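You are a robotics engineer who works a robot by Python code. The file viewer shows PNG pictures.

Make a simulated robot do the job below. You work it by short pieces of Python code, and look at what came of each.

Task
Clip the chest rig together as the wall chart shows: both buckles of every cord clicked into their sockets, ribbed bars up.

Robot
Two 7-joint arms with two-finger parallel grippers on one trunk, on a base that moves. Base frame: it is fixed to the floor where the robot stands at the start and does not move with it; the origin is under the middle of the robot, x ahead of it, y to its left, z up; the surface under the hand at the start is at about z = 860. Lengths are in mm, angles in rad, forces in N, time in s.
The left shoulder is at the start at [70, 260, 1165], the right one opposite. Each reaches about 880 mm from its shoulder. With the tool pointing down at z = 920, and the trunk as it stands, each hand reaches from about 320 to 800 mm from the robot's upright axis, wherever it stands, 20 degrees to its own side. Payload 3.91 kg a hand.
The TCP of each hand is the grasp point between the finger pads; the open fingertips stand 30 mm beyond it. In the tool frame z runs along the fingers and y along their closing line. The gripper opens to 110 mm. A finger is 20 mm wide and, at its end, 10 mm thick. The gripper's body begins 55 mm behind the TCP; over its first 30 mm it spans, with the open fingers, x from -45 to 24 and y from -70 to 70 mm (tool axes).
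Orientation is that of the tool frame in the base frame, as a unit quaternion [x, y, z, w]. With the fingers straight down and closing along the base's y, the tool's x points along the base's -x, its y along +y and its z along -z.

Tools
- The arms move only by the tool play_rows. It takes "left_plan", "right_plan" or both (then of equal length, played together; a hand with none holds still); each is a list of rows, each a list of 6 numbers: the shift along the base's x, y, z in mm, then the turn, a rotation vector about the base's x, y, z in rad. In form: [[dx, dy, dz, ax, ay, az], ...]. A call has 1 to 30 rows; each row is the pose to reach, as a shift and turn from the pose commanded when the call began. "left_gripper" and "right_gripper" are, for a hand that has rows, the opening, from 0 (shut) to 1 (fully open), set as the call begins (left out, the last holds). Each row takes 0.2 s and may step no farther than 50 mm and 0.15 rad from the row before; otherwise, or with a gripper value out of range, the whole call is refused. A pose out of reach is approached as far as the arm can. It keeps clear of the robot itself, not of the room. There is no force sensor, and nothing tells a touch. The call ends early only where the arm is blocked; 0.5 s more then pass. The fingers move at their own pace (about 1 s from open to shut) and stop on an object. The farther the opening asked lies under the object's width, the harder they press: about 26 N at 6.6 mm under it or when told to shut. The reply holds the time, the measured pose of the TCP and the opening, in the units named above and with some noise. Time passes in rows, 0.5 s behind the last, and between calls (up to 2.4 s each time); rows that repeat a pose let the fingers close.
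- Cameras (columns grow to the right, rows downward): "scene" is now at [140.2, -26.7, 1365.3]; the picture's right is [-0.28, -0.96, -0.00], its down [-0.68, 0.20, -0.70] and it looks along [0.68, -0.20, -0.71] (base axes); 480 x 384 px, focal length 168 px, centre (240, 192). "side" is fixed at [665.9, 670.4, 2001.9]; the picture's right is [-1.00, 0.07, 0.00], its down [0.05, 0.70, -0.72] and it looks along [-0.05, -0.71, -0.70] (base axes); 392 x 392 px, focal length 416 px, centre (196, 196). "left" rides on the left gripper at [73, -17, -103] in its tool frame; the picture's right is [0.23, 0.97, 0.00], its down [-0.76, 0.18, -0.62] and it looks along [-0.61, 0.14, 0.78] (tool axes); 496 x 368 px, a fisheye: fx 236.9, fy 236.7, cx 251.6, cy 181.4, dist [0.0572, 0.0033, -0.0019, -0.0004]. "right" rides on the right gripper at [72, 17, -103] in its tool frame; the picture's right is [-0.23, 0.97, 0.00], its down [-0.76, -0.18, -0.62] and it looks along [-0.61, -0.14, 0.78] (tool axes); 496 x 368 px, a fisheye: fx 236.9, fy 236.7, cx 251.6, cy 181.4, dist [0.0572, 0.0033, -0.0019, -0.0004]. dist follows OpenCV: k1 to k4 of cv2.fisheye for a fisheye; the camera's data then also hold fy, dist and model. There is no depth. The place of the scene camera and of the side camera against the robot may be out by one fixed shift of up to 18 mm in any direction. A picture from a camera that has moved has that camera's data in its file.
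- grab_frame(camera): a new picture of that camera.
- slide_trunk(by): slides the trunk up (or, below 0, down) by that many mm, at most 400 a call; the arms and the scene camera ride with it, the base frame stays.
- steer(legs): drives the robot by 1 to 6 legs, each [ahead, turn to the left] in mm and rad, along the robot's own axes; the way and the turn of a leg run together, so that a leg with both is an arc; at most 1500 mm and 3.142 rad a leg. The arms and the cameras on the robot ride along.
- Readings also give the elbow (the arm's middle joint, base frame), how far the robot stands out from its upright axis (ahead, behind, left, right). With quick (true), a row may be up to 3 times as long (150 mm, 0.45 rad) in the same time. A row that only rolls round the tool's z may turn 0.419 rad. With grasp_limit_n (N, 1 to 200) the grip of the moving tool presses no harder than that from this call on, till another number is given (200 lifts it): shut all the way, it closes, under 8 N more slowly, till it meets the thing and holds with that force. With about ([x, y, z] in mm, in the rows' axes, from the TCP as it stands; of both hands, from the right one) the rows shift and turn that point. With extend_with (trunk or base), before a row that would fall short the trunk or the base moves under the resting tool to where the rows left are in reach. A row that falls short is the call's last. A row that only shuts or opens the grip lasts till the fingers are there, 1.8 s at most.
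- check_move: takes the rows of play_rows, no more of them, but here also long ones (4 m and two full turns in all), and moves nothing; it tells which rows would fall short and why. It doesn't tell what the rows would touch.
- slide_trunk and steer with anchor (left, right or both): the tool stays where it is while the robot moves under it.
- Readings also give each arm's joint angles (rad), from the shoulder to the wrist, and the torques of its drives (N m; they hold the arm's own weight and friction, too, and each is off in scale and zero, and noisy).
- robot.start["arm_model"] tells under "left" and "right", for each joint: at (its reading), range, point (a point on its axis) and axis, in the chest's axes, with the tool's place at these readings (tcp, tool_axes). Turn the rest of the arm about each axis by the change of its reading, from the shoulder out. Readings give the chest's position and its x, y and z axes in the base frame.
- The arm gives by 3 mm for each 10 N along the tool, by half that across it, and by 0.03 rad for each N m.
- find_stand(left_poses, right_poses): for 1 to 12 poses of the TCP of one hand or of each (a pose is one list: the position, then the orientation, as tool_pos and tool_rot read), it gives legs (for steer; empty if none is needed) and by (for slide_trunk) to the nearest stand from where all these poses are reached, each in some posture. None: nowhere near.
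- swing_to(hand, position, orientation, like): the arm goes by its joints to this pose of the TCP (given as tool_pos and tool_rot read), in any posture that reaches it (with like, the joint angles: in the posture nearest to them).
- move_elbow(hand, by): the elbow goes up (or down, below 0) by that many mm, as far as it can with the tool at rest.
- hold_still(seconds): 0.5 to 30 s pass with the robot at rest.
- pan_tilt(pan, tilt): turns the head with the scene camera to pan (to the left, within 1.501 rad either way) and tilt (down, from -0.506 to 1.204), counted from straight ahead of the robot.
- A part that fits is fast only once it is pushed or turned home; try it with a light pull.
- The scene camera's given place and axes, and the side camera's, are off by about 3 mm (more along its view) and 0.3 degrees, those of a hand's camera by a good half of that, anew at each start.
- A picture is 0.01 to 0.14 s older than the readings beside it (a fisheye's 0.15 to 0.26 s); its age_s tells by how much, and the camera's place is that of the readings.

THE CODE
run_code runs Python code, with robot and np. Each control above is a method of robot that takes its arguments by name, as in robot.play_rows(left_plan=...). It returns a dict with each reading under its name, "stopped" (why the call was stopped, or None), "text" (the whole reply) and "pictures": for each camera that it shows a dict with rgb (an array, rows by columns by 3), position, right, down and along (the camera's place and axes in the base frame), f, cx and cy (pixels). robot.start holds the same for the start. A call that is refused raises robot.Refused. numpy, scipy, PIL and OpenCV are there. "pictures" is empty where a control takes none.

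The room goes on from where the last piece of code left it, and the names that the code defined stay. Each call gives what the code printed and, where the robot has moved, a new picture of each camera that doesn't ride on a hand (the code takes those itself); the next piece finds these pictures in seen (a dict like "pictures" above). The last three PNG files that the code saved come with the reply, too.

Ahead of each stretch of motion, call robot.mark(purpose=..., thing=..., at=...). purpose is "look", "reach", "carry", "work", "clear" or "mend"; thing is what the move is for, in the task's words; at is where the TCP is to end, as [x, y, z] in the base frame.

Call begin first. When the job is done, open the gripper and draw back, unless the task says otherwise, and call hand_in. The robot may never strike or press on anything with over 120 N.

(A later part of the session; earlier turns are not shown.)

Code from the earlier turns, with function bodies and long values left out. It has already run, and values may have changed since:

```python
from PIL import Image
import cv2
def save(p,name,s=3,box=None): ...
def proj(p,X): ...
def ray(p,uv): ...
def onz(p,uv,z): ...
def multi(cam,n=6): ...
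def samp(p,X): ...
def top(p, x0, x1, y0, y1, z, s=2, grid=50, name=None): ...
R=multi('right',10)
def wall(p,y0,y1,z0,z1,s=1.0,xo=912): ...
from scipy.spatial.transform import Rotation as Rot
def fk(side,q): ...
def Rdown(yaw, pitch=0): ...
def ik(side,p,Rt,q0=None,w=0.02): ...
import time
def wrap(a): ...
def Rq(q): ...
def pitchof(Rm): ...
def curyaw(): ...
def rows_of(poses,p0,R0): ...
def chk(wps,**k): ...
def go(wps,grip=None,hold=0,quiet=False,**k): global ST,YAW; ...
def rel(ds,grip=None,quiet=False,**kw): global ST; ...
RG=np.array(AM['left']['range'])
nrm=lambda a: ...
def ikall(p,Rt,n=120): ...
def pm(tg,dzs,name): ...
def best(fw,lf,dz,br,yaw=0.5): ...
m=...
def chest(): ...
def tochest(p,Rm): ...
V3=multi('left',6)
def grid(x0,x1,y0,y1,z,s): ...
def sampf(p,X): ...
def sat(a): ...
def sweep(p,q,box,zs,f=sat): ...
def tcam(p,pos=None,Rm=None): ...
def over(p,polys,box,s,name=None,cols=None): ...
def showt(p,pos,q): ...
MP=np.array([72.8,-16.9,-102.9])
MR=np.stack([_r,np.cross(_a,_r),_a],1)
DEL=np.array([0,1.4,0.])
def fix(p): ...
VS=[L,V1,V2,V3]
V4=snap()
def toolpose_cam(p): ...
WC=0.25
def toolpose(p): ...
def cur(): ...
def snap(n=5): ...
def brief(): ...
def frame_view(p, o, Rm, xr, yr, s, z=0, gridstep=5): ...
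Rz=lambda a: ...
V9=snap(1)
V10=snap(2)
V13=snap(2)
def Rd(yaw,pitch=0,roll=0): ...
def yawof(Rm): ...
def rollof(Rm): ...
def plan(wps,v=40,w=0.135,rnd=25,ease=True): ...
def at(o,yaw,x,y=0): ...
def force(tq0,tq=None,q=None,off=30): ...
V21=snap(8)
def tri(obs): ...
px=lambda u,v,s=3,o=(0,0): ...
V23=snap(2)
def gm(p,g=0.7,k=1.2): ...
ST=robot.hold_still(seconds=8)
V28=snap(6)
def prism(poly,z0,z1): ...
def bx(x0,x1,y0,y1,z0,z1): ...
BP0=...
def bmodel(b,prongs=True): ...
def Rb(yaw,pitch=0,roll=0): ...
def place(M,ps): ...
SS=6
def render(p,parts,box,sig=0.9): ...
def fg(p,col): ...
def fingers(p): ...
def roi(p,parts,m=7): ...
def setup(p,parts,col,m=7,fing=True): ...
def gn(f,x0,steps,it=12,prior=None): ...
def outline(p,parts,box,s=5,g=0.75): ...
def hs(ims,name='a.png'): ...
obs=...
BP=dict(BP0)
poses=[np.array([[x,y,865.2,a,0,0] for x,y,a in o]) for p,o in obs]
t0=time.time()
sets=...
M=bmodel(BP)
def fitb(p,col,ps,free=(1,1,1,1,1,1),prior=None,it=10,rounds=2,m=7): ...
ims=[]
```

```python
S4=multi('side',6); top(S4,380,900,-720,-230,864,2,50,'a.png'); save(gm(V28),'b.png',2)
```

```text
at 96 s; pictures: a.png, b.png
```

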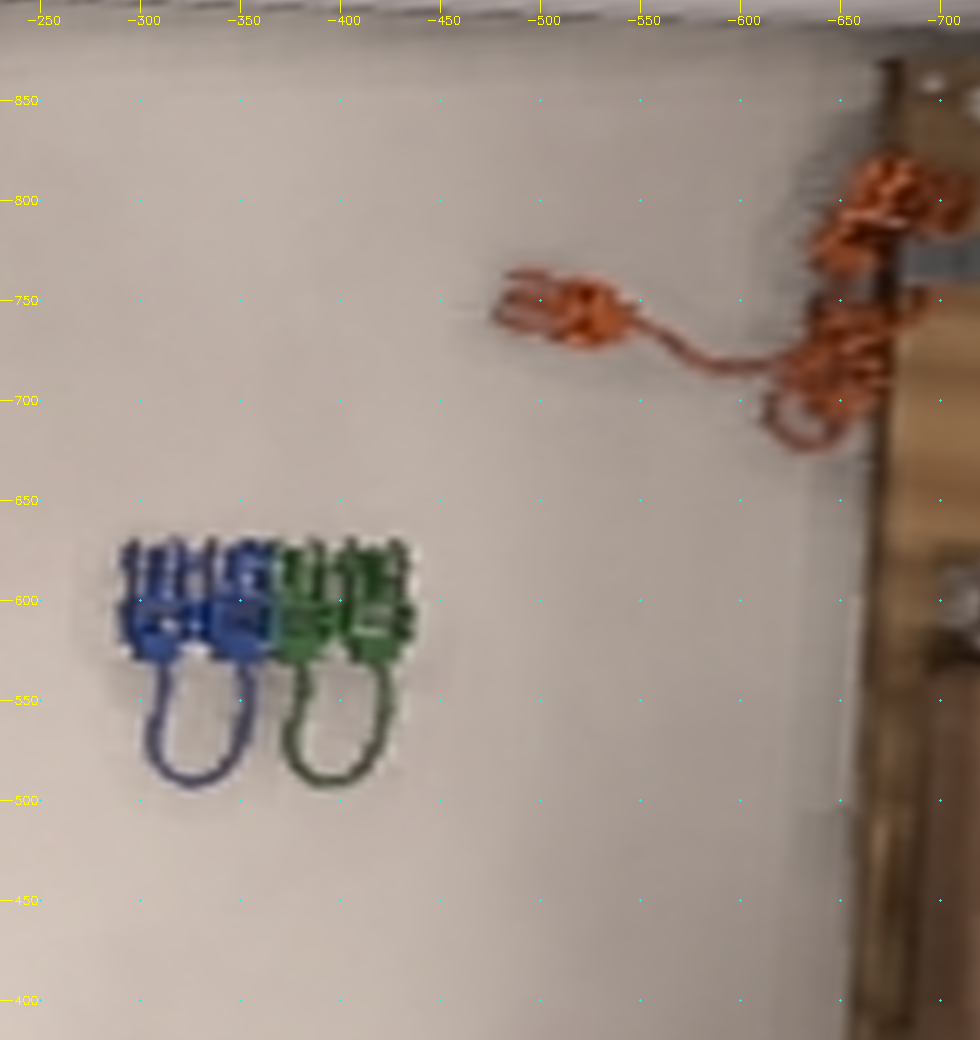

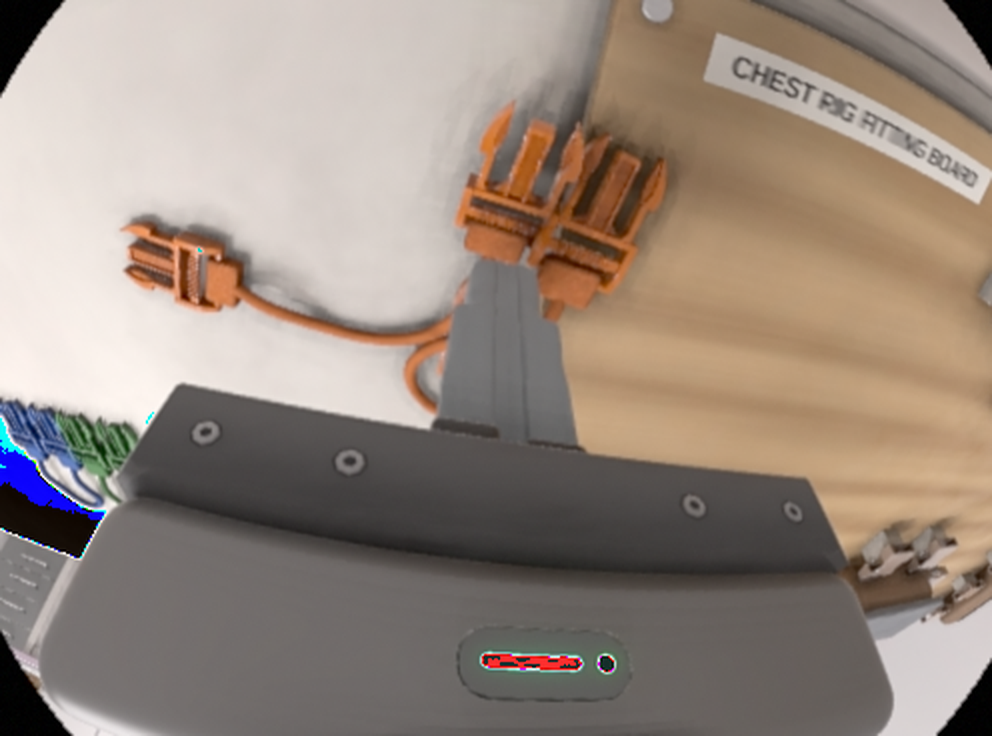

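```python
ps,e,box=fitb(V28,'orange',[(743,-505,865.2,1.45,0,0)],free=(1,1,0,1,0,0)); print(ps,e); Dp=ps[0]
robot.mark(purpose='mend',thing='orange cords stuck together',at=[625,-476,1107])
go([(740,-650,1000,-0.1),(520,-800,1090,-0.1)])
c,A=chest(); pt=c+A@[572,99,-58]
q0=np.array(ST['left_joint angles'])
ST=robot.swing_to(hand='left',position=[float(x) for x in pt],orientation=[float(x) for x in Rot.from_matrix(Rd(0.0)).as_quat()],like=[2.147,0.098,-1.939,1.286,-1.459,0.634,1.13]); YAW=0; brief()
ST=robot.steer(legs=[[0,1.39],[52,0]]); YAW+=1.39; brief(); print(ST['text'])
```

```text
[[ 739.39679975 -506.62489371  865.2           1.29432971    0.
     0.        ]] 0.04411365
t 98.4 tcp [ 518.9 -801.6 1090.3] yaw -0.105 pitch 0.002 roll 0.001 w 0.0 q [ 0.01  2.28 -0.09  2.06 -1.13  0.58  0.5 ] tq [ 5.5 16.9  6.9 -6.6 -0.2  0.2 -0.3] 
t 103.3 tcp [   77.6 -1023.5  1107.9] yaw 0.001 pitch 0.003 roll 0.001 w 0.0 q [ 2.23  0.07 -2.11  1.35 -1.26  0.75  1.23] tq [17.8  5.5  6.4 -7.4 -0.3  0.1 -0.4] 
t 108.3 tcp [ 620.5 -476.  1108. ] yaw 1.390 pitch 0.002 roll -0.001 w 0.0 q [ 2.23  0.07 -2.11  1.35 -1.26  0.75  1.23] tq [17.9  5.2  6.6 -7.  -0.3  0.1 -0.3] 
clock: 108.3
left_tool_pos: [620.3, -475.9, 1108.0]
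left_tool_rot: [0.768, 0.64, 0.0, -0.001]
left_grip_width: 0.0
left_joint angles: [2.232, 0.072, -2.114, 1.346, -1.264, 0.749, 1.225]
left_joint torques: [17.88, 5.2, 6.59, -6.99, -0.3, 0.1, -0.26]
left_elbow: [463.3, -278.4, 1387.1]
right_tool_pos: [399.8, -893.2, 1048.5]
right_tool_rot: [0.1, 0.995, 0.0, 0.0]
right_grip_width: 110.0
right_joint angles: [2.255, 0.883, -2.004, 2.103, -1.461, 0.419, 2.721]
right_joint torques: [14.88, -7.73, 8.03, -2.49, -0.21, -0.13, -0.1]
right_elbow: [212.2, -1038.6, 1320.3]
trunk travel left (down, up): [-675.0, 265.0]
robot x, y, heading: [42.4, -458.6, -0.202]
stands out: [629.0, 284.0, 338.0, 611.0]
chest position: [39.7, -459.3, 1164.0]
chest axes: [[0.9799, -0.1993, 0.0008], [0.1993, 0.9799, 0.0003], [-0.0008, -0.0001, 1.0]]
head pan, tilt: [0.998, 0.501]
at 108 s; pictures: scene, side
```

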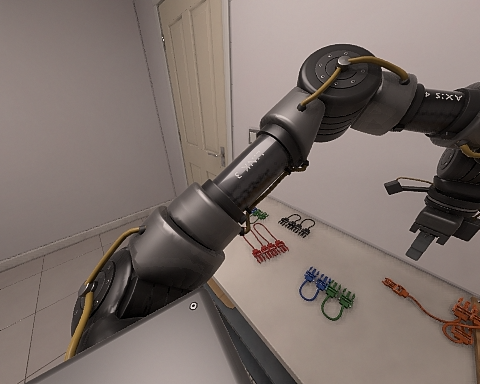

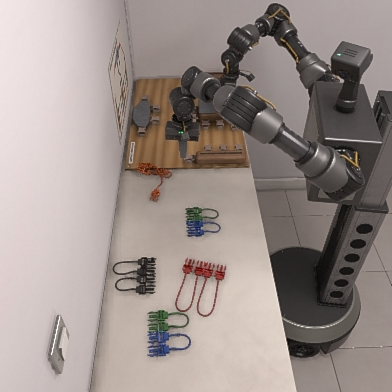

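```python
def mkR(r,a):
    r=nrm(np.array(r,float));a=np.array(a,float);a=nrm(a-(a@r)*r); return np.stack([r,np.cross(a,r),a],1)
tR=[tcam(R,np.array([438.2,-353.5,1049.9]),Rq([0,1,0,0])),tcam(robot.grab_frame(camera='right')['pictures']['right'],np.array(ST['right_tool_pos']),Rq(ST['right_tool_rot']))]
for t in tR: print(t['position'].round(1),t['right'].round(4),t['along'].round(4))
CAL={'left':dict(MP=MP,MR=MR,DEL=DEL,DROT=np.zeros(3)),'right':dict(MP=np.array([72.5,16.6,-102.7]),MR=mkR(np.mean([t['right'] for t in tR],0),np.mean([t['along'] for t in tR],0)),DEL=np.zeros(3),DROT=np.zeros(3))}
YW={'left':YAW,'right':wrap(yawof(Rq(ST['right_tool_rot'])))}
def fix(p):
    c=CAL[p.get('side','left')]
    if 'pos0' not in p:
        p['pos0']=p['position'].copy()
        for k in ['right','down','along']: p[k+'0']=p[k].copy()
    A=np.stack([p['right0'],p['down0'],p['along0']],1); U,_,Vt=np.linalg.svd(A@c['MR'].T); Rm=U@Vt; t=p['pos0']-Rm@c['MP']
    if 'rd' in p:
        U,_,Vt=np.linalg.svd(Rm+Rq(p['rd'][1])); Rm=U@Vt; t=WC*t+(1-WC)*np.array(p['rd'][0])
    p['tcp']=t;p['R']=Rm; p['position']=t+Rm@(c['MP']+c['DEL']); A=Rm@Rot.from_rotvec(c['DROT']).as_matrix()@c['MR']
    p['right'],p['down'],p['along']=A[:,0],A[:,1],A[:,2]
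    return p
def snap(n=3,s='left',keep=True):
    p=multi(s,n); p['side']=s; p['rd']=(ST[s+'_tool_pos'],ST[s+'_tool_rot']); fix(p); p['w']=ST[s+'_grip_width']; p['q']=ST[s+'_joint angles'];p['tq']=ST[s+'_joint torques']
    if keep: VS.append(p)
    return p
def cur(s='left'):
    p=snap(1,s,False); return p['tcp'],p['R']
def curyaw(s='left',Rm=None):
    y=yawof(cur(s)[1] if Rm is None else Rm); return YW[s]+wrap(y-YW[s])
def brief(s='left'):
    p,Rm=cur(s); print(s[0],'t',ST['clock'],p.round(1),'ypr %.3f %.3f %.3f'%(curyaw(s,Rm),pitchof(Rm),rollof(Rm)),'w',ST[s+'_grip_width'],'q',np.round(ST[s+'_joint angles'],2).tolist(),ST['stopped'] or '')
def plan(wps,s='left',v=40,w=0.135,rnd=25,ease=True,n=None,start=None):
    p0,R0=cur(s) if start is None else start
    W=np.array([np.r_[p0,curyaw(s,R0),pitchof(R0),rollof(R0)]]+[np.r_[q,np.zeros(6-len(q))] for q in wps],float)
    cost=lambda D:np.maximum(np.linalg.norm(D[...,:3],axis=-1)/v,np.linalg.norm(D[...,3:],axis=-1)/w)
    pts=[W[0]]
    for i in range(1,len(W)-1):
        a,b,c=W[i-1],W[i],W[i+1]
        fa=min(0.45,rnd/max(1e-6,np.linalg.norm((a-b)[:3])));fc=min(0.45,rnd/max(1e-6,np.linalg.norm((c-b)[:3])))
        A=b+(a-b)*fa;B=b+(c-b)*fc
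        for t in np.linspace(0,1,9): pts.append((1-t)**2*A+2*t*(1-t)*b+t*t*B)
    pts.append(W[-1]);pts=np.array(pts)
    sc=np.r_[0,np.cumsum(cost(np.diff(pts,axis=0))+1e-9)]
    if n is None: n=max(1,int(np.ceil(sc[-1]+(1.4 if ease and sc[-1]>1 else 0))))
    wt=np.ones(n)
    if ease and n>=3: wt[0]=0.55;wt[-1]=0.35
    if ease and n>=5: wt[-2]=0.75
    ss=np.cumsum(wt)/wt.sum()*sc[-1]
    Q=np.stack([np.interp(ss,sc,pts[:,k]) for k in range(6)],1)
    return [(q[:3],Rd(*q[3:])) for q in Q],W[-1][3],(p0,R0)
def chk(wps,s='left',**k):
    poses,_,ref=plan(wps,s,**k)
    if len(poses)>30: poses=[poses[int(i)] for i in np.linspace(0,len(poses)-1,30)]
    r=robot.check_move(**{s+'_plan':rows_of(poses,*ref)}); print('check:',r['text']); return r['text'].startswith('every')
def go2(W,G={},hold=0,quiet=False,**k):
    global ST
    n=max(len(plan(W[s],s,**k)[0]) for s in W); PL={s:list(plan(W[s],s,n=n,**k)) for s in W}
    for s in W: PL[s][0]+= [PL[s][0][-1]]*hold
    n+=hold; m=int(np.ceil(n/np.ceil(n/30)))
    for i in range(0,n,m):
        kw={}
        for s in W:
            ch=PL[s][0][i:i+m]; kw[s+'_plan']=rows_of(ch,*PL[s][2]); PL[s][2]=ch[-1]
            if i==0 and G.get(s) is not None: kw[s+'_gripper']=float(G[s])/110
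        ST=robot.play_rows(**kw)
        if ST['stopped']: print('STOPPED',ST['stopped']); break
    for s in W:
        YW[s]=PL[s][1]
        if not quiet: brief(s)
    if ST['stopped']: raise RuntimeError('stopped')
def go(wps,grip=None,s='left',**k): go2({s:wps},{s:grip},**k)
def rel(ds,grip=None,s='left',quiet=False,**kw):
    global ST
    if grip is not None: kw[s+'_gripper']=float(grip)/110
    kw[s+'_plan']=[[float(x) for x in np.r_[d,np.zeros(6-len(d))]] for d in ds]
    ST=robot.play_rows(**kw)
    if not quiet or ST['stopped']: brief(s)
def drive(legs):
    global ST
    h0=ST['robot x, y, heading'][2]; ST=robot.steer(legs=legs); d=wrap(ST['robot x, y, heading'][2]-h0)
    for s in YW: YW[s]+=d
    print('base',ST['robot x, y, heading'],ST['stopped'] or '')
def gm(p,g=0.7,k=1.2):
    q=dict(p); q['rgb']=np.clip(255*(np.clip(p['rgb'],0,255)/255)**g*k,0,255); return q
def force(tq0,s='left',off=30):
    q=np.array(ST[s+'_joint angles']); tq=np.array(ST[s+'_joint torques'])
    p,Rm,_=fk(s,q); p=p+off*Rm[:,2]; J=[]
    for i in range(7):
        d=np.zeros(7);d[i]=1e-4; a,b,_=fk(s,q+d); J.append((a+off*b[:,2]-p)/1e-4/1000)
    J=np.array(J); w=1/np.array([1,1,0.6,0.6,0.25,0.25,0.2])
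    return (chest()[1]@np.linalg.lstsq(J*w[:,None],(tq-np.array(tq0))*w,rcond=None)[0]).round(1)
g=at(Dp,Dp[3],-32)
print(YW); chk([(*g,915,Dp[3]),(*g,891.5,Dp[3])])
chk([(560,-720,1000,0.9),(683,-642,930,0),(683,-642,892,0)],'right')
```

```text
[  73.8   15.7 -102.5] [-2.264e-01  9.740e-01 -5.000e-04] [-0.6069 -0.1407  0.7823]
[  72.8   17.2 -103.5] [-0.2288  0.9735 -0.0016] [-0.6073 -0.1415  0.7819]
{'left': 1.39, 'right': np.float64(2.9412603238139425)}
check: left hand would fall short: row 7, 8 (row 7: joint 3 at its end (1 is at the shoulder); short by 24.0 mm and 0.0 rad; another posture of the arm reaches the last pose; with extend_with the robot looks for a place from which the rows are in reach)
check: right hand would fall short: row 3, 4, 5, 6, 7, 8, 9, 10, 11, 12, 13, 14, 15, 16, 17, 18, 19, 20, 21, 22, 23, 24 (row 3: joint 5, 7 at its end (1 is at the shoulder); short by 11.0 mm and 0.087 rad; another posture of the arm reaches the last pose; with extend_with the robot looks for a place from which the rows are in reach)
at 108 s; pictures: scene, side
```

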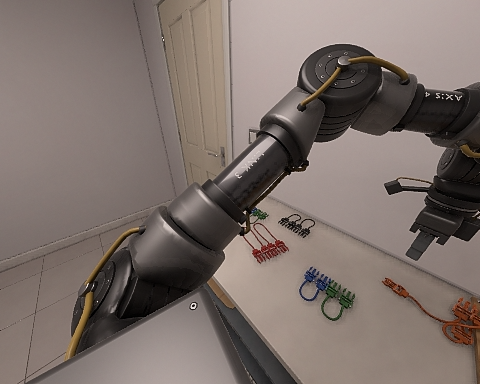

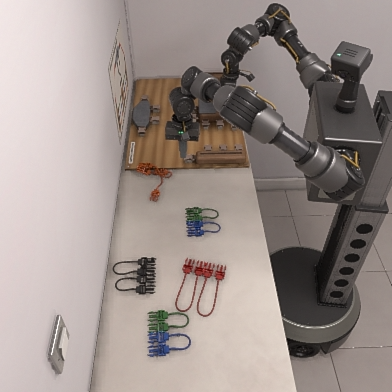

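```python
YW['right']-=2*np.pi
def bestC(fw,lf,dz):
    T=ikall(np.array([fw,lf,dz*1.]),Rd(0.5),n=90); T=T[(T[:,1]<1.52)&(T[:,2]<0)&(T[:,7]<0)&(T[:,7]>-1.9)]
    if not len(T): return None
    mg=np.min(np.minimum(T[:,:6]-RG[:6,0],RG[:6,1]-T[:,:6]),1); return mg.max()
for dz in [-330,-272,-210,-150]:
    print(dz,'lf',list(range(400,-101,-100)))
    for fw in [740,710,680,650,600,500,400]:
        print(fw,' '.join('  -  ' if (m:=bestC(fw,lf,dz)) is None else '%.2f '%m for lf in range(400,-101,-100)))
print(tochest([*g,891.5],np.eye(3))[0],tochest([683,-642,891.5],np.eye(3))[0])
```

```text
-330 lf [400, 300, 200, 100, 0, -100]
740   -     -     -     -     -     -  
710   -     -     -     -     -     -  
680 0.25  0.31  0.32  0.12    -     -  
650 0.34  0.36  0.38  0.33  0.03    -  
600 0.37  0.38  0.38  0.40  0.22    -  
500 0.36  0.37  0.40  0.43  0.34  0.09 
400 0.30  0.28  0.29  0.41  0.33  0.12 
-272 lf [400, 300, 200, 100, 0, -100]
740   -     -     -     -     -     -  
710   -     -     -     -     -     -  
680 0.22  0.29  0.28  0.22    -     -  
650 0.28  0.32  0.32  0.33  0.06    -  
600 0.31  0.33  0.37  0.36  0.23    -  
500 0.31  0.33  0.40  0.43  0.35  0.10 
400 0.26  0.21  0.22  0.34  0.34  0.13 
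-210 lf [400, 300, 200, 100, 0, -100]
740   -     -     -     -     -     -  
710   -     -     -     -     -     -  
680 0.14  0.23  0.25  0.19    -     -  
650 0.23  0.28  0.30  0.30  0.07    -  
600 0.24  0.31  0.33  0.36  0.23    -  
500 0.26  0.31  0.37  0.42  0.36  0.10 
400 0.20  0.17  0.19  0.31  0.37  0.14 
-150 lf [400, 300, 200, 100, 0, -100]
740   -     -     -     -     -     -  
710   -     -     -     -     -     -  
680   -   0.17  0.17  0.02    -     -  
650 0.15  0.21  0.26  0.25  0.02    -  
600 0.22  0.25  0.32  0.35  0.21    -  
500 0.22  0.31  0.39  0.43  0.36  0.10 
400 0.18  0.18  0.19  0.32  0.40  0.16 
[ 692.42306761   61.08728695 -273.04495874] [ 666.56378  -50.89979 -272.99637]
at 108 s; pictures: none, as the robot has not moved
```

```python
drive([[0,-0.13]])
if chk([(*g,915,Dp[3]),(*g,891.5,Dp[3])]):
    go([(*g,915,Dp[3])],grip=32)
    V=snap(); ps,e,box=fitb(V,'orange',[Dp],free=(1,1,0,1,0,0)); print(ps,e); Dp=ps[0]
    hs([outline(V,place(M,Dp),(120,0,380,230),3)])
```

```text
base [35.6, -460.6, -0.33] 
check: every row is in reach
l t 112.0 [ 730.5 -538.8  914.3] ypr 1.294 -0.002 0.002 w 31.9 q [1.79, -0.01, -2.31, 0.82, -1.14, 0.65, 0.95] 
[[ 740.84900687 -507.47314327  865.2           1.32513638    0.
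     0.        ]] 0.018459877
at 112 s; pictures: scene, side, a.png
```

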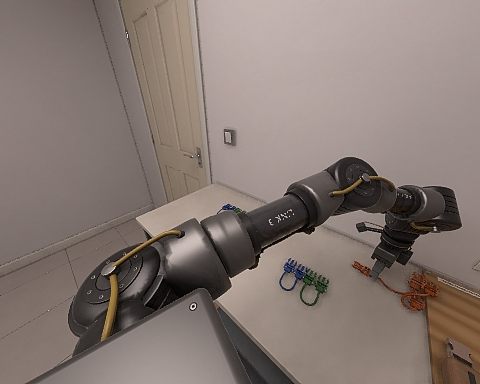

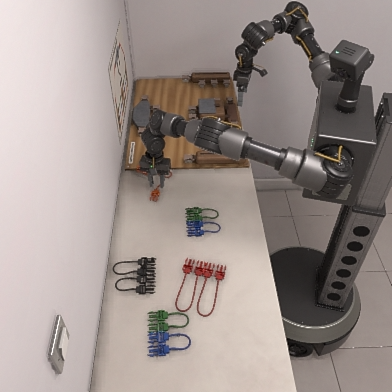

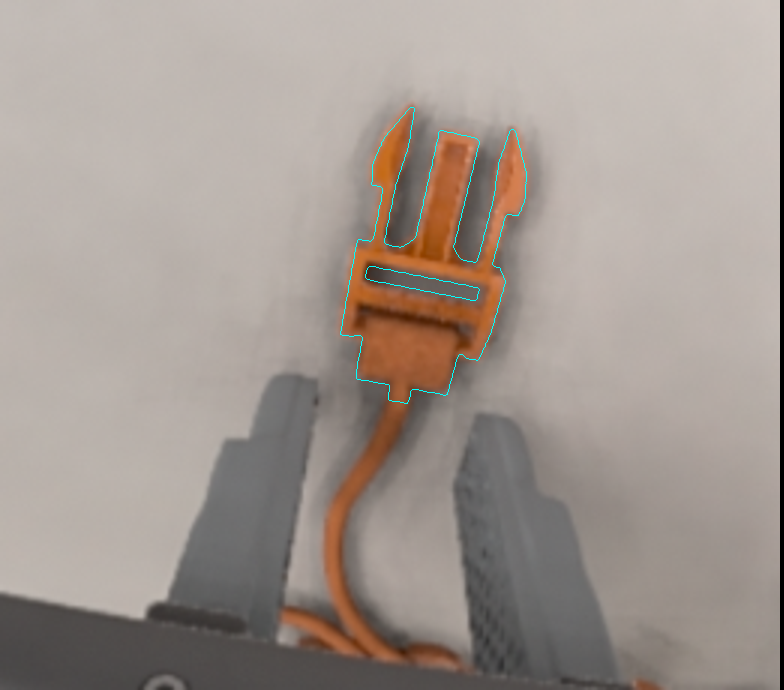

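```python
def grasp(ps,s='left',x=-31.8,zb=1.0,v=12):
    g=at(ps,ps[3],x); y=YW[s]+wrap(ps[3]-YW[s]); z=ps[2]-5.2+30+zb; z0=cur(s)[0][2]
    go([(*g,min(z0-3,z+13),y),(*g,z,y)],s=s,v=v,rnd=4,quiet=True)
    rel([(0,0,0)],grip=0,s=s)
grasp(Dp)
p,_=cur(); go([(p[0]-8,p[1]+25,903,1.3)],v=20)
drive([[0,0.33]])
p,_=cur(); brief()
S4=multi('side',2); top(S4,560,860,-720,-230,864,2,50,'a.png');
```

```text
l t 113.8 [ 732.8 -538.2  890.5] ypr 1.326 -0.003 -0.000 w 21.0 q [1.74, -0.02, -2.31, 0.77, -1.12, 0.64, 0.97] 
l t 115.0 [ 724.6 -514.   903.7] ypr 1.301 0.006 -0.002 w 21.0 q [1.79, 0.08, -2.25, 0.95, -1.14, 0.56, 0.98] 
base [41.4, -459.2, 0.003] 
l t 117.1 [ 704.4 -288.1  904.8] ypr 1.632 0.006 -0.003 w 21.0 q [1.79, 0.08, -2.24, 0.95, -1.14, 0.55, 0.98]
at 117 s; pictures: scene, side, a.png
```

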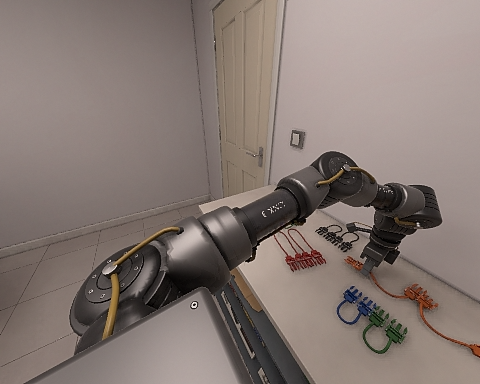

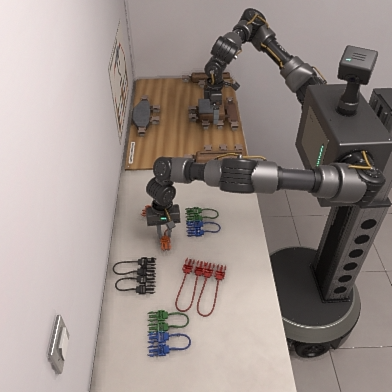

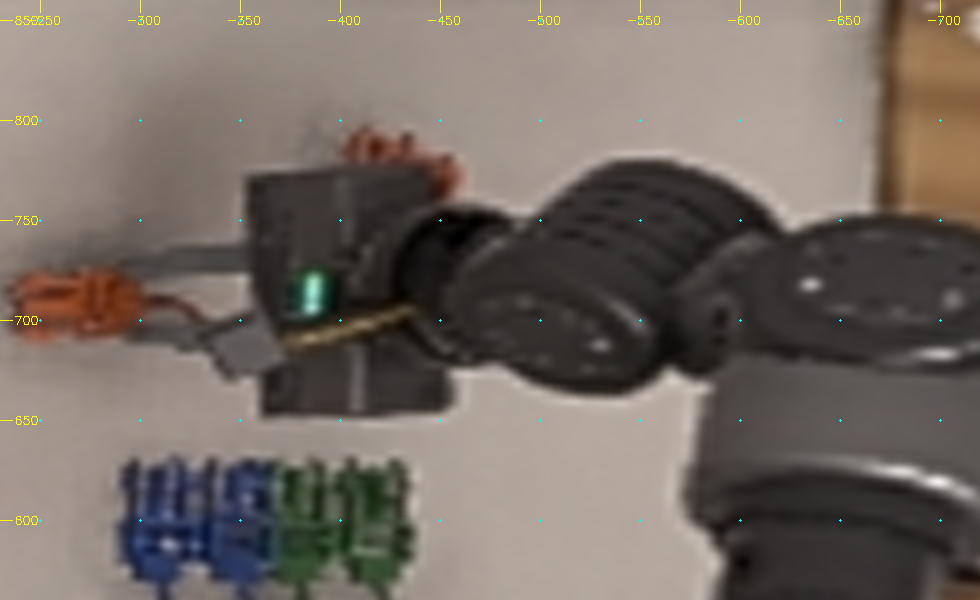

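```python
ST=robot.pan_tilt(pan=0.0,tilt=0.72)
C5=multi('scene',4); top(C5,560,860,-720,-230,865,2,50,'a.png');
```

```text
at 119 s; pictures: scene, side, a.png
```

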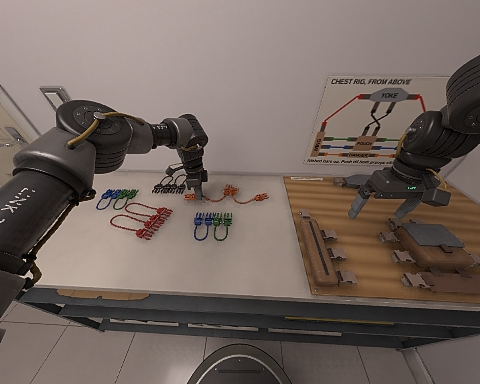

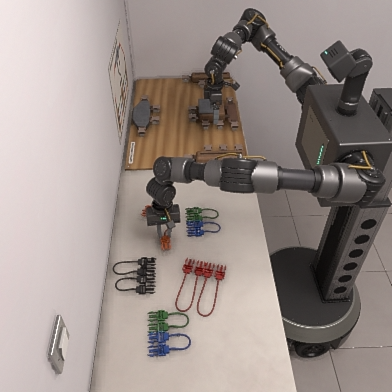

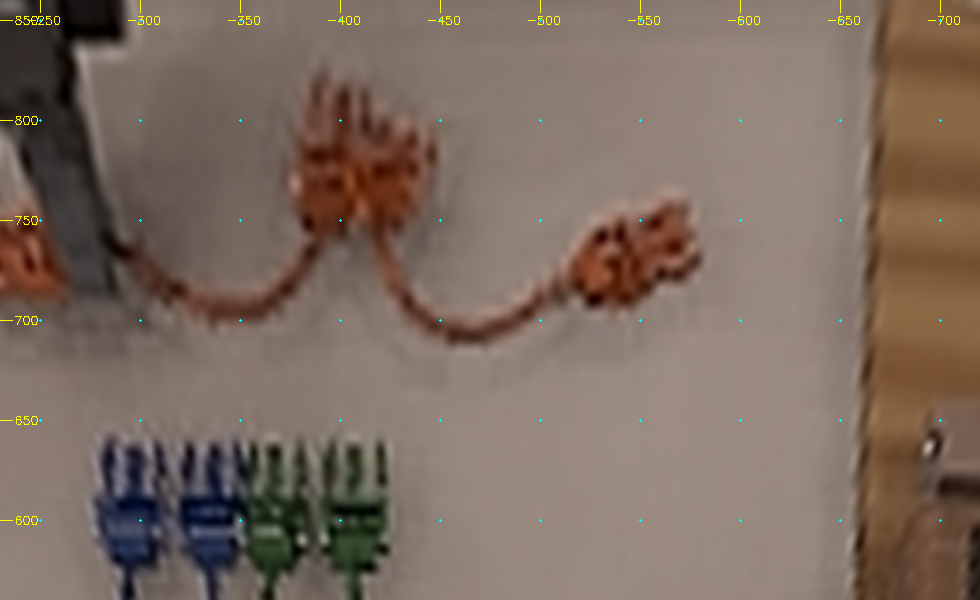

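```python
wp=[(600,-640,1000,-1.7),(699,-524,920,-1.15)]
if chk(wp+[(699,-524,891,-1.15)],'right'):
    go(wp,grip=32,s='right')
    V=snap(s='right'); ps,e,box=fitb(V,'orange',[(713,-554,865.2,-1.15,0,0)],free=(1,1,0,1,0,0),m=12,rounds=3); print(ps,e); Ap=ps[0]
    w=V['w']/2; pl=[[(10,s*w,0),(10,s*w,30),(-10,s*w,30),(-10,s*w,0)] for s in (1,-1)]+[[(10,s*w,30),(10,s*(w+10),30),(10,s*(w+10),0)] for s in (1,-1)]
    hs([outline(V,place(M,Ap),(150,0,350,230),3),over(gm(V),[np.array(q)@V['R'].T+V['tcp'] for q in pl],(180,110,330,220),5)])
```

```text
check: every row is in reach
r t 122.6 [ 699.  -523.5  921. ] ypr -1.149 0.003 -0.003 w 32.1 q [1.82, -0.16, -2.33, 0.84, -1.09, 0.7, 0.66] 
[[ 712.50935099 -550.9173318   865.2          -1.41286619    0.
     0.        ]] 0.18064919
at 123 s; pictures: scene, side, a.png
```

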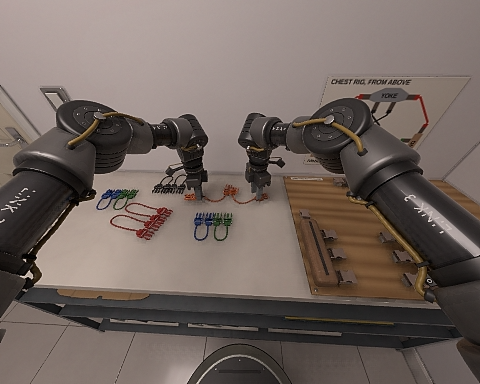

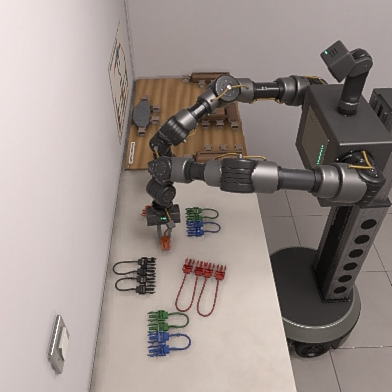

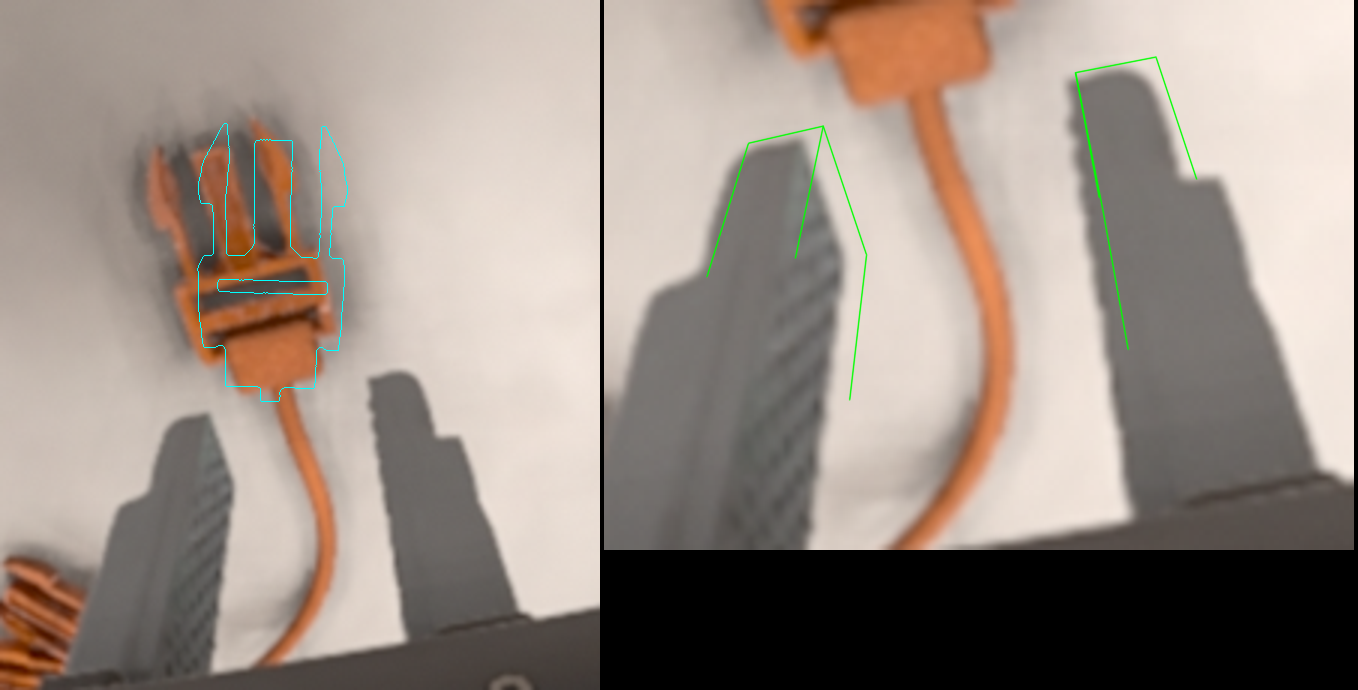

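```python
CAL['right']['DEL']=np.array([0,1.65,0.]); fix(V)
def fg(p,col):
    a=p['rgb'].astype(np.float32); r,g,b=a[...,0],a[...,1],a[...,2]
    if col in('orange','red'):
        c=(r-g)/(r+g+12); lo,hi=(0.19,0.30) if p.get('wood') else (0.10,0.27)
        if col=='red': lo,hi=(0.2,0.4) if p.get('wood') else (0.1,0.35)
        return np.clip((c-lo)/(hi-lo),0,1)
    if col=='blue': return np.clip(((b-r)/(b+r+12)+(0.12 if p.get('wood') else 0.03))/(0.34 if p.get('wood') else 0.22),0,1)
    if col=='green': return np.clip(((g-r)/(g+r+12)+(0.07 if p.get('wood') else 0.02))/(0.22 if p.get('wood') else 0.16),0,1)
def topmask(yaw,s=2,R=45):
    im=np.zeros((2*R*s,2*R*s),np.uint8)
    for q in place(M,np.array([0,0,0,yaw,0,0.])):
        uv=np.c_[(R-q[:,1])*s,(R-q[:,0])*s]; cv2.fillConvexPoly(im,cv2.convexHull(np.round(uv*16).astype(np.int32)),255,cv2.LINE_AA,4)
    m=im.astype(np.float32)/255; near=cv2.dilate((m>0.3).astype(np.uint8),np.ones((13,13),np.uint8)).astype(np.float32)
    t=cv2.GaussianBlur(m,(0,0),1.2); return (t-0.42)*near
def find(p,col,xy,z=865.2,yaws=None,rad=25,free=(1,1,0,1,0,0),prior=None):
    R=45;s=2; F=fg(p,col)-0.42
    if 'w' in p: F=F*(render(p,fingers(p),np.array([0,0,496,368]))<0.1)
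    G=grid(xy[0]-rad-R,xy[0]+rad+R,xy[1]-rad-R,xy[1]+rad+R,z+1,s); uv=proj(p,G).astype(np.float32); im=cv2.remap(F.astype(np.float32),uv[...,0],uv[...,1],cv2.INTER_LINEAR)
    best=(-1e9,)
    for y in (np.arange(-np.pi,np.pi,0.07) if yaws is None else np.arange(yaws[0],yaws[1],0.04)):
        m=cv2.matchTemplate(im,topmask(y),cv2.TM_CCORR); i,j=np.unravel_index(m.argmax(),m.shape)
        if m.max()>best[0]: best=(m.max(),xy[0]+rad-i/s,xy[1]+rad-j/s,y)
    ps,e,box=fitb(p,col,[(best[1],best[2],z,best[3],0,0)],free=free,prior=prior); print('fit',ps[0].round(3).tolist(),'err %.3f'%e); return ps[0]
Ap=find(V,'orange',(713,-554)); hs([outline(V,place(M,Ap),(170,20,320,160),3)])
```

```text
fit [716.823, -549.498, 865.2, -1.129, 0.0, 0.0] err 0.015
at 123 s; pictures: a.png
```

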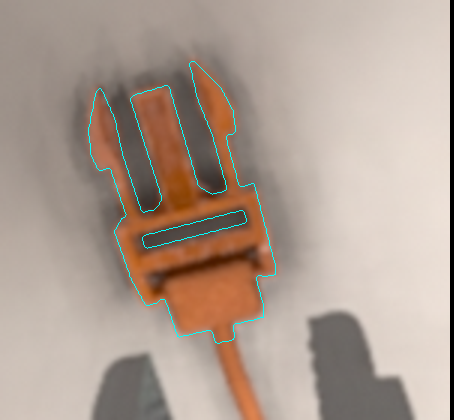

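```python
grasp(Ap,'right')
go2({'left':[(675,-290,899,np.pi/2)],'right':[(690,-535,899,-1.4),(675,-548,899,-np.pi/2)]},v=15)
tqL=np.array(ST['left_joint torques']);tqR=np.array(ST['right_joint torques'])
def pull(d,n=3,hold=1,dirn=(0,1,0)):
    global ST
    u=np.array(dirn,float)
    f=[(i+1)/n for i in range(n)]+[1]*hold
    ST=robot.play_rows(left_plan=[[*(u*d/2*k),0,0,0] for k in f],right_plan=[[*(-u*d/2*k),0,0,0] for k in f])
    a,b=cur('left'),cur('right')
    print('dist %.1f'%np.linalg.norm(a[0]-b[0]),'pitch %.3f %.3f'%(pitchof(a[1]),pitchof(b[1])),'w',ST['left_grip_width'],ST['right_grip_width'],'F',force(tqL,'left'),force(tqR,'right'),ST['stopped'] or '')
def chainview():
    C=multi('scene',2); a=snap(1);b=snap(1,'right'); m=(a['tcp']+b['tcp'])/2; u,v=proj(C,m+[20,10,-30]).astype(int)
    hs([over(gm(C),[],(u-50,v-28,u+50,v+28),7),over(gm(a),[],(190,20,330,215),2),over(gm(b),[],(180,20,320,215),2)])
pull(12); chainview()
```

```text
r t 124.5 [ 703.4 -520.9  890.1] ypr -1.129 0.002 0.004 w 20.9 q [1.74, -0.19, -2.34, 0.73, -1.1, 0.69, 0.59] 
l t 126.0 [ 675.9 -288.2  897.9] ypr 1.571 0.001 -0.000 w 21.0 q [1.81, 0.16, -2.17, 1.18, -1.13, 0.42, 1.03] 
r t 126.0 [ 674.3 -547.4  898.1] ypr -1.569 -0.004 -0.001 w 20.9 q [1.75, 0.0, -2.05, 1.02, -1.24, 0.4, 1.04] 
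dist 269.4 pitch 0.000 -0.004 w 21.0 20.9 F [-0.6 -0.2  1. ] [ 0.2 -0.1 -1. ]
at 128 s; pictures: scene, side, a.png
```

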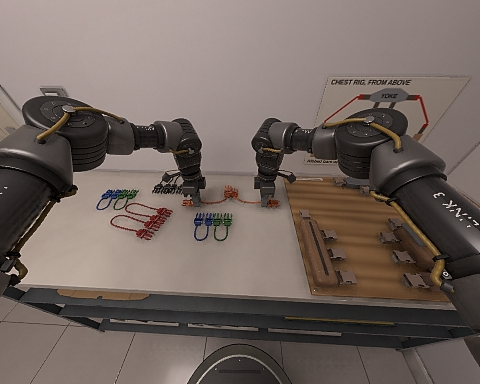

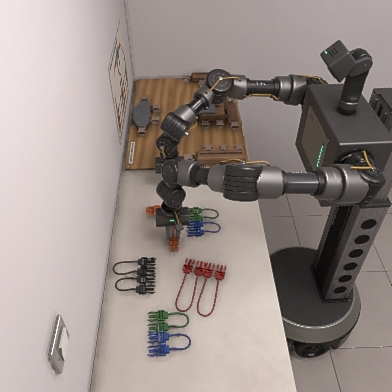

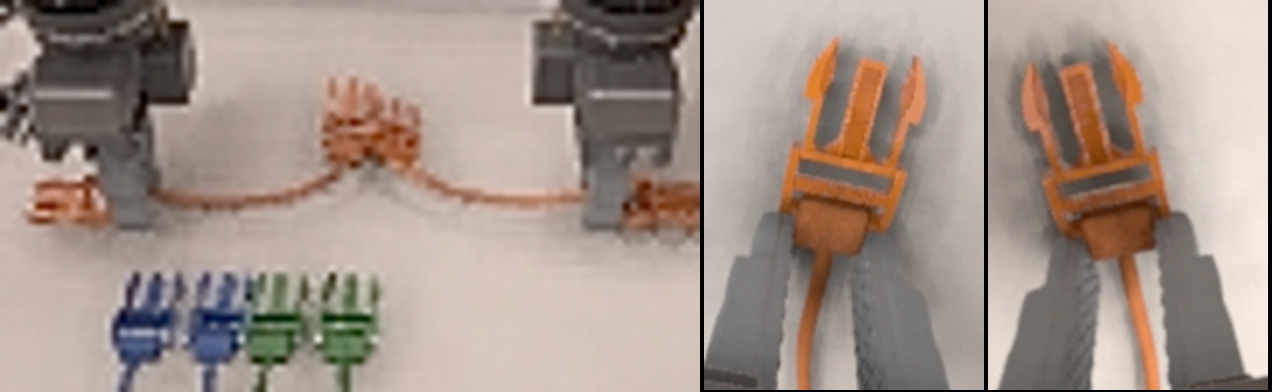

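```python
pull(16); 
pull(8)
chainview()
```

```text
dist 285.0 pitch 0.000 -0.004 w 21.0 20.9 F [-0.5 -0.3  1. ] [ 0.1  0.2 -0.4] 
dist 293.1 pitch -0.001 -0.004 w 21.0 20.9 F [-1.   0.3  1.7] [-0.1 -0.3  0.4]
at 130 s; pictures: scene, side, a.png
```

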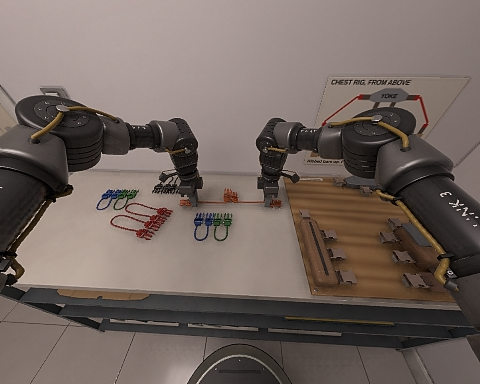

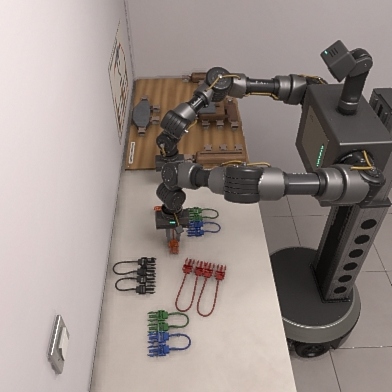

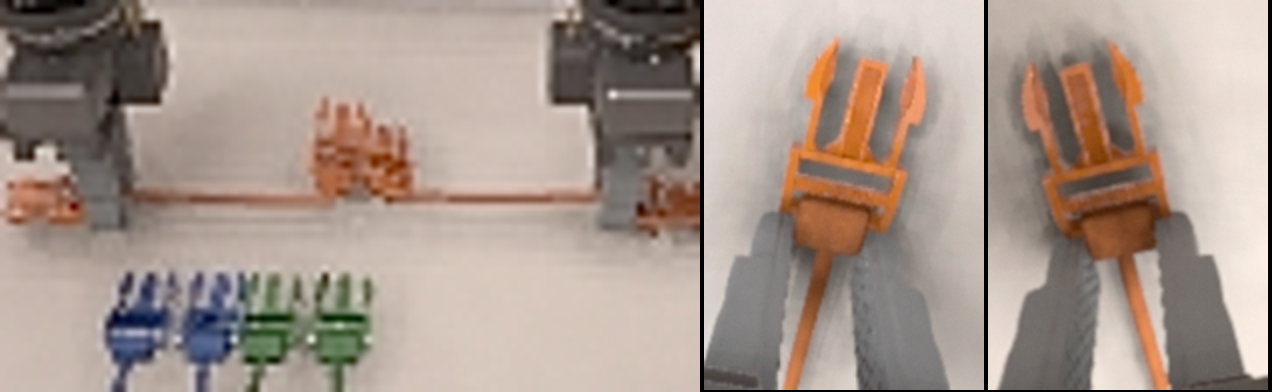

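```python
pull(8); chainview()
```

```text
dist 298.7 pitch -0.004 -0.007 w 21.0 20.9 F [-0.1  2.4  0.5] [ 0.2 -2.8 -1.4]
at 131 s; pictures: scene, side, a.png
```

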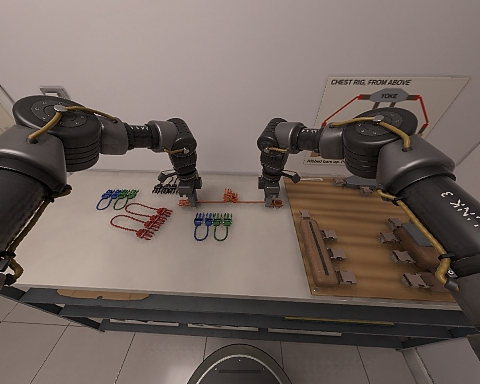

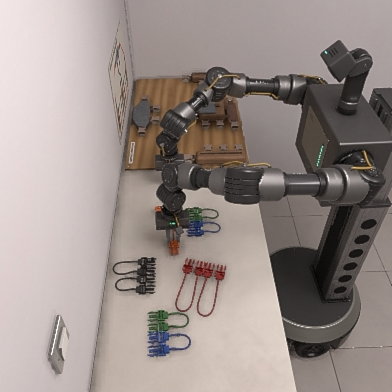

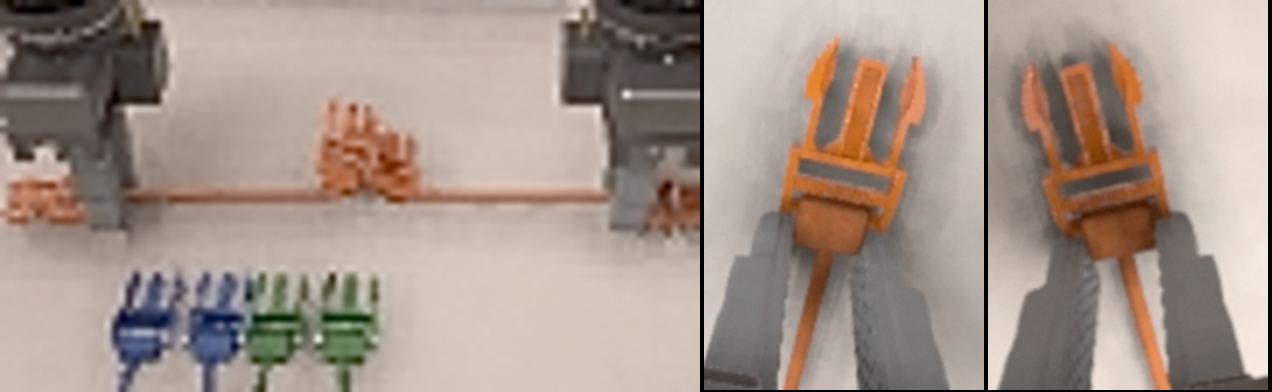

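```python
pull(12); chainview()
```

```text
dist 306.1 pitch -0.008 -0.013 w 21.0 20.9 F [-0.2  7.6  0.2] [ 0.4 -7.6  0.3]
at 132 s; pictures: scene, side, a.png
```

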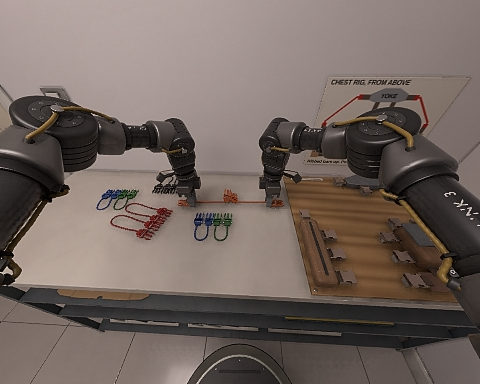

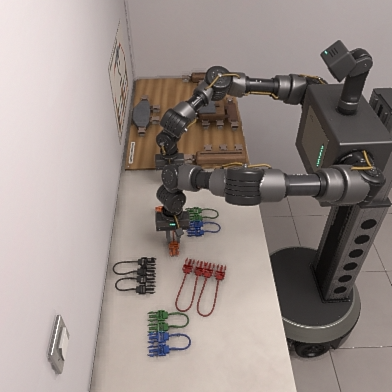

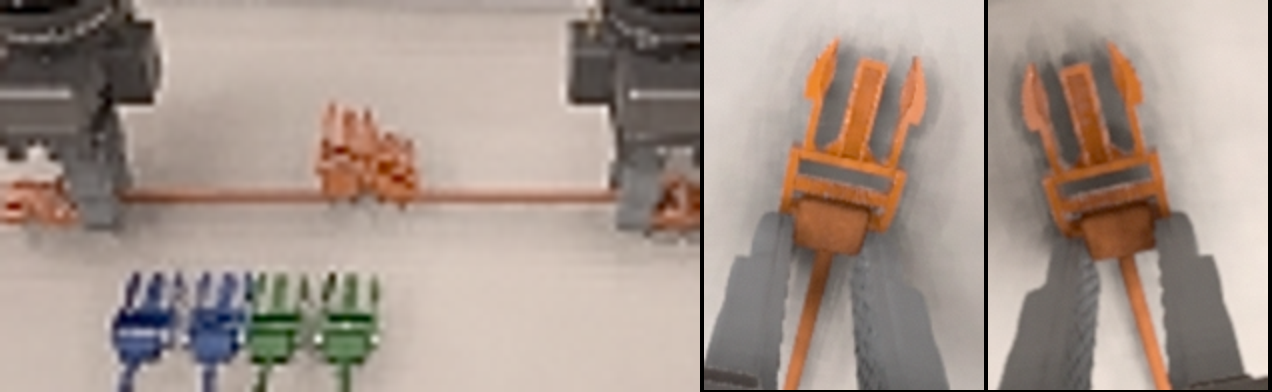

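```python
pull(20,4); chainview()
```

```text
dist 319.5 pitch -0.022 -0.024 w 21.0 20.9 F [ 0.1 17.4  0.4] [  1.3 -16.8  -1.4]
at 133 s; pictures: scene, side, a.png
```

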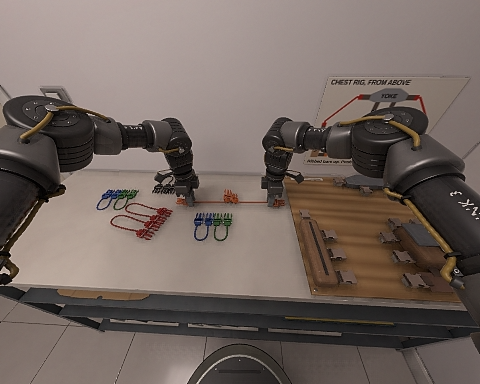

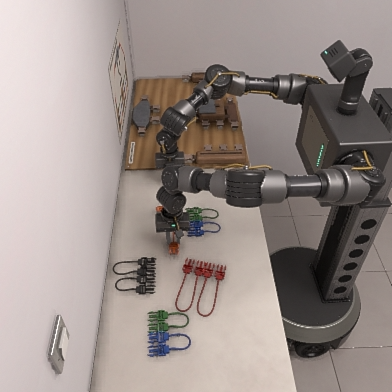

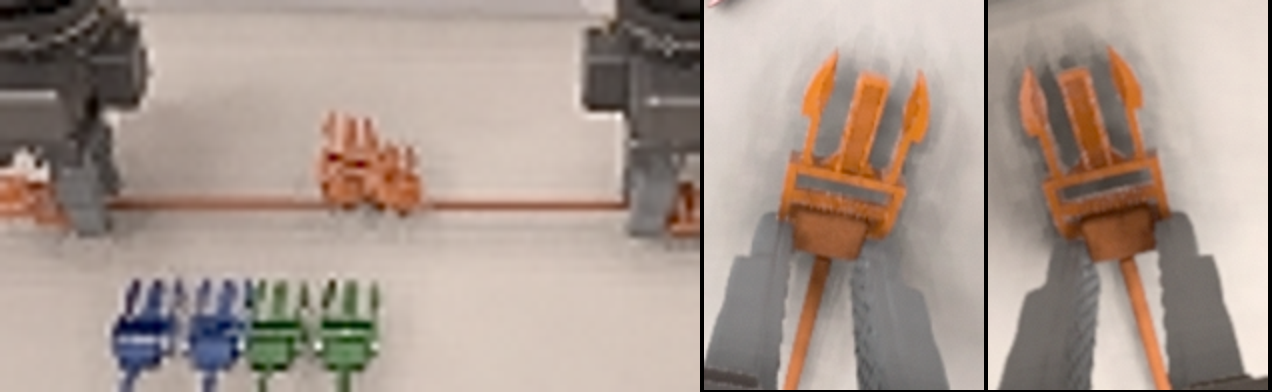

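```python
pull(24,5); chainview()
```

```text
dist 358.0 pitch 0.000 -0.004 w 21.0 20.9 F [-0.4 -0.4  0.5] [-0.3  0.5 -0.5]
at 135 s; pictures: scene, side, a.png
```

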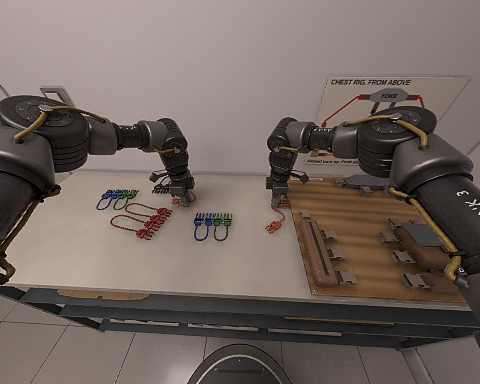

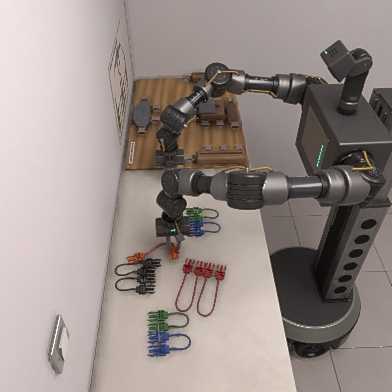

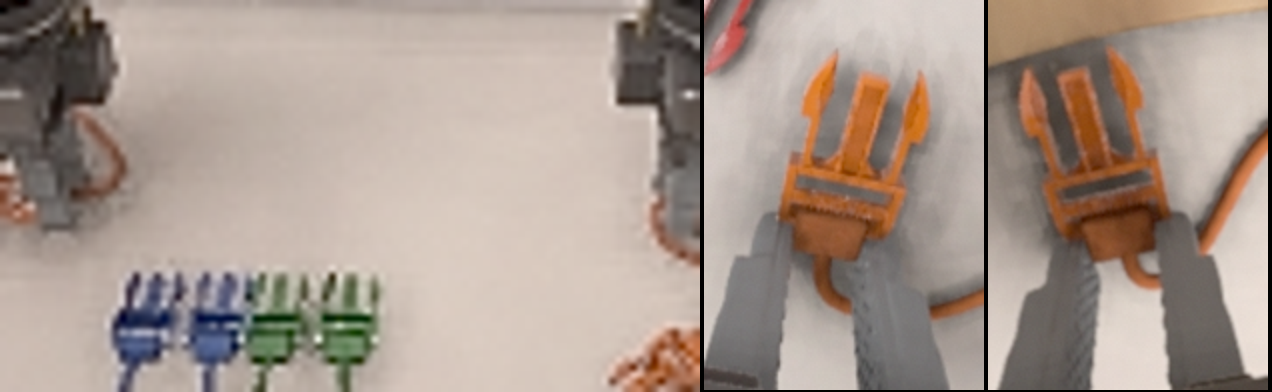

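```python
S5=multi('side',4); top(S5,450,900,-680,180,864,1.7,50,'a.png')
a=snap(2);b=snap(2,'right'); hs([over(gm(a,0.8,1.1),[],(0,0,496,260),1.5),over(gm(b,0.8,1.1),[],(0,0,496,260),1.5)],'b.png')
```

```text
at 135 s; pictures: a.png, b.png
```

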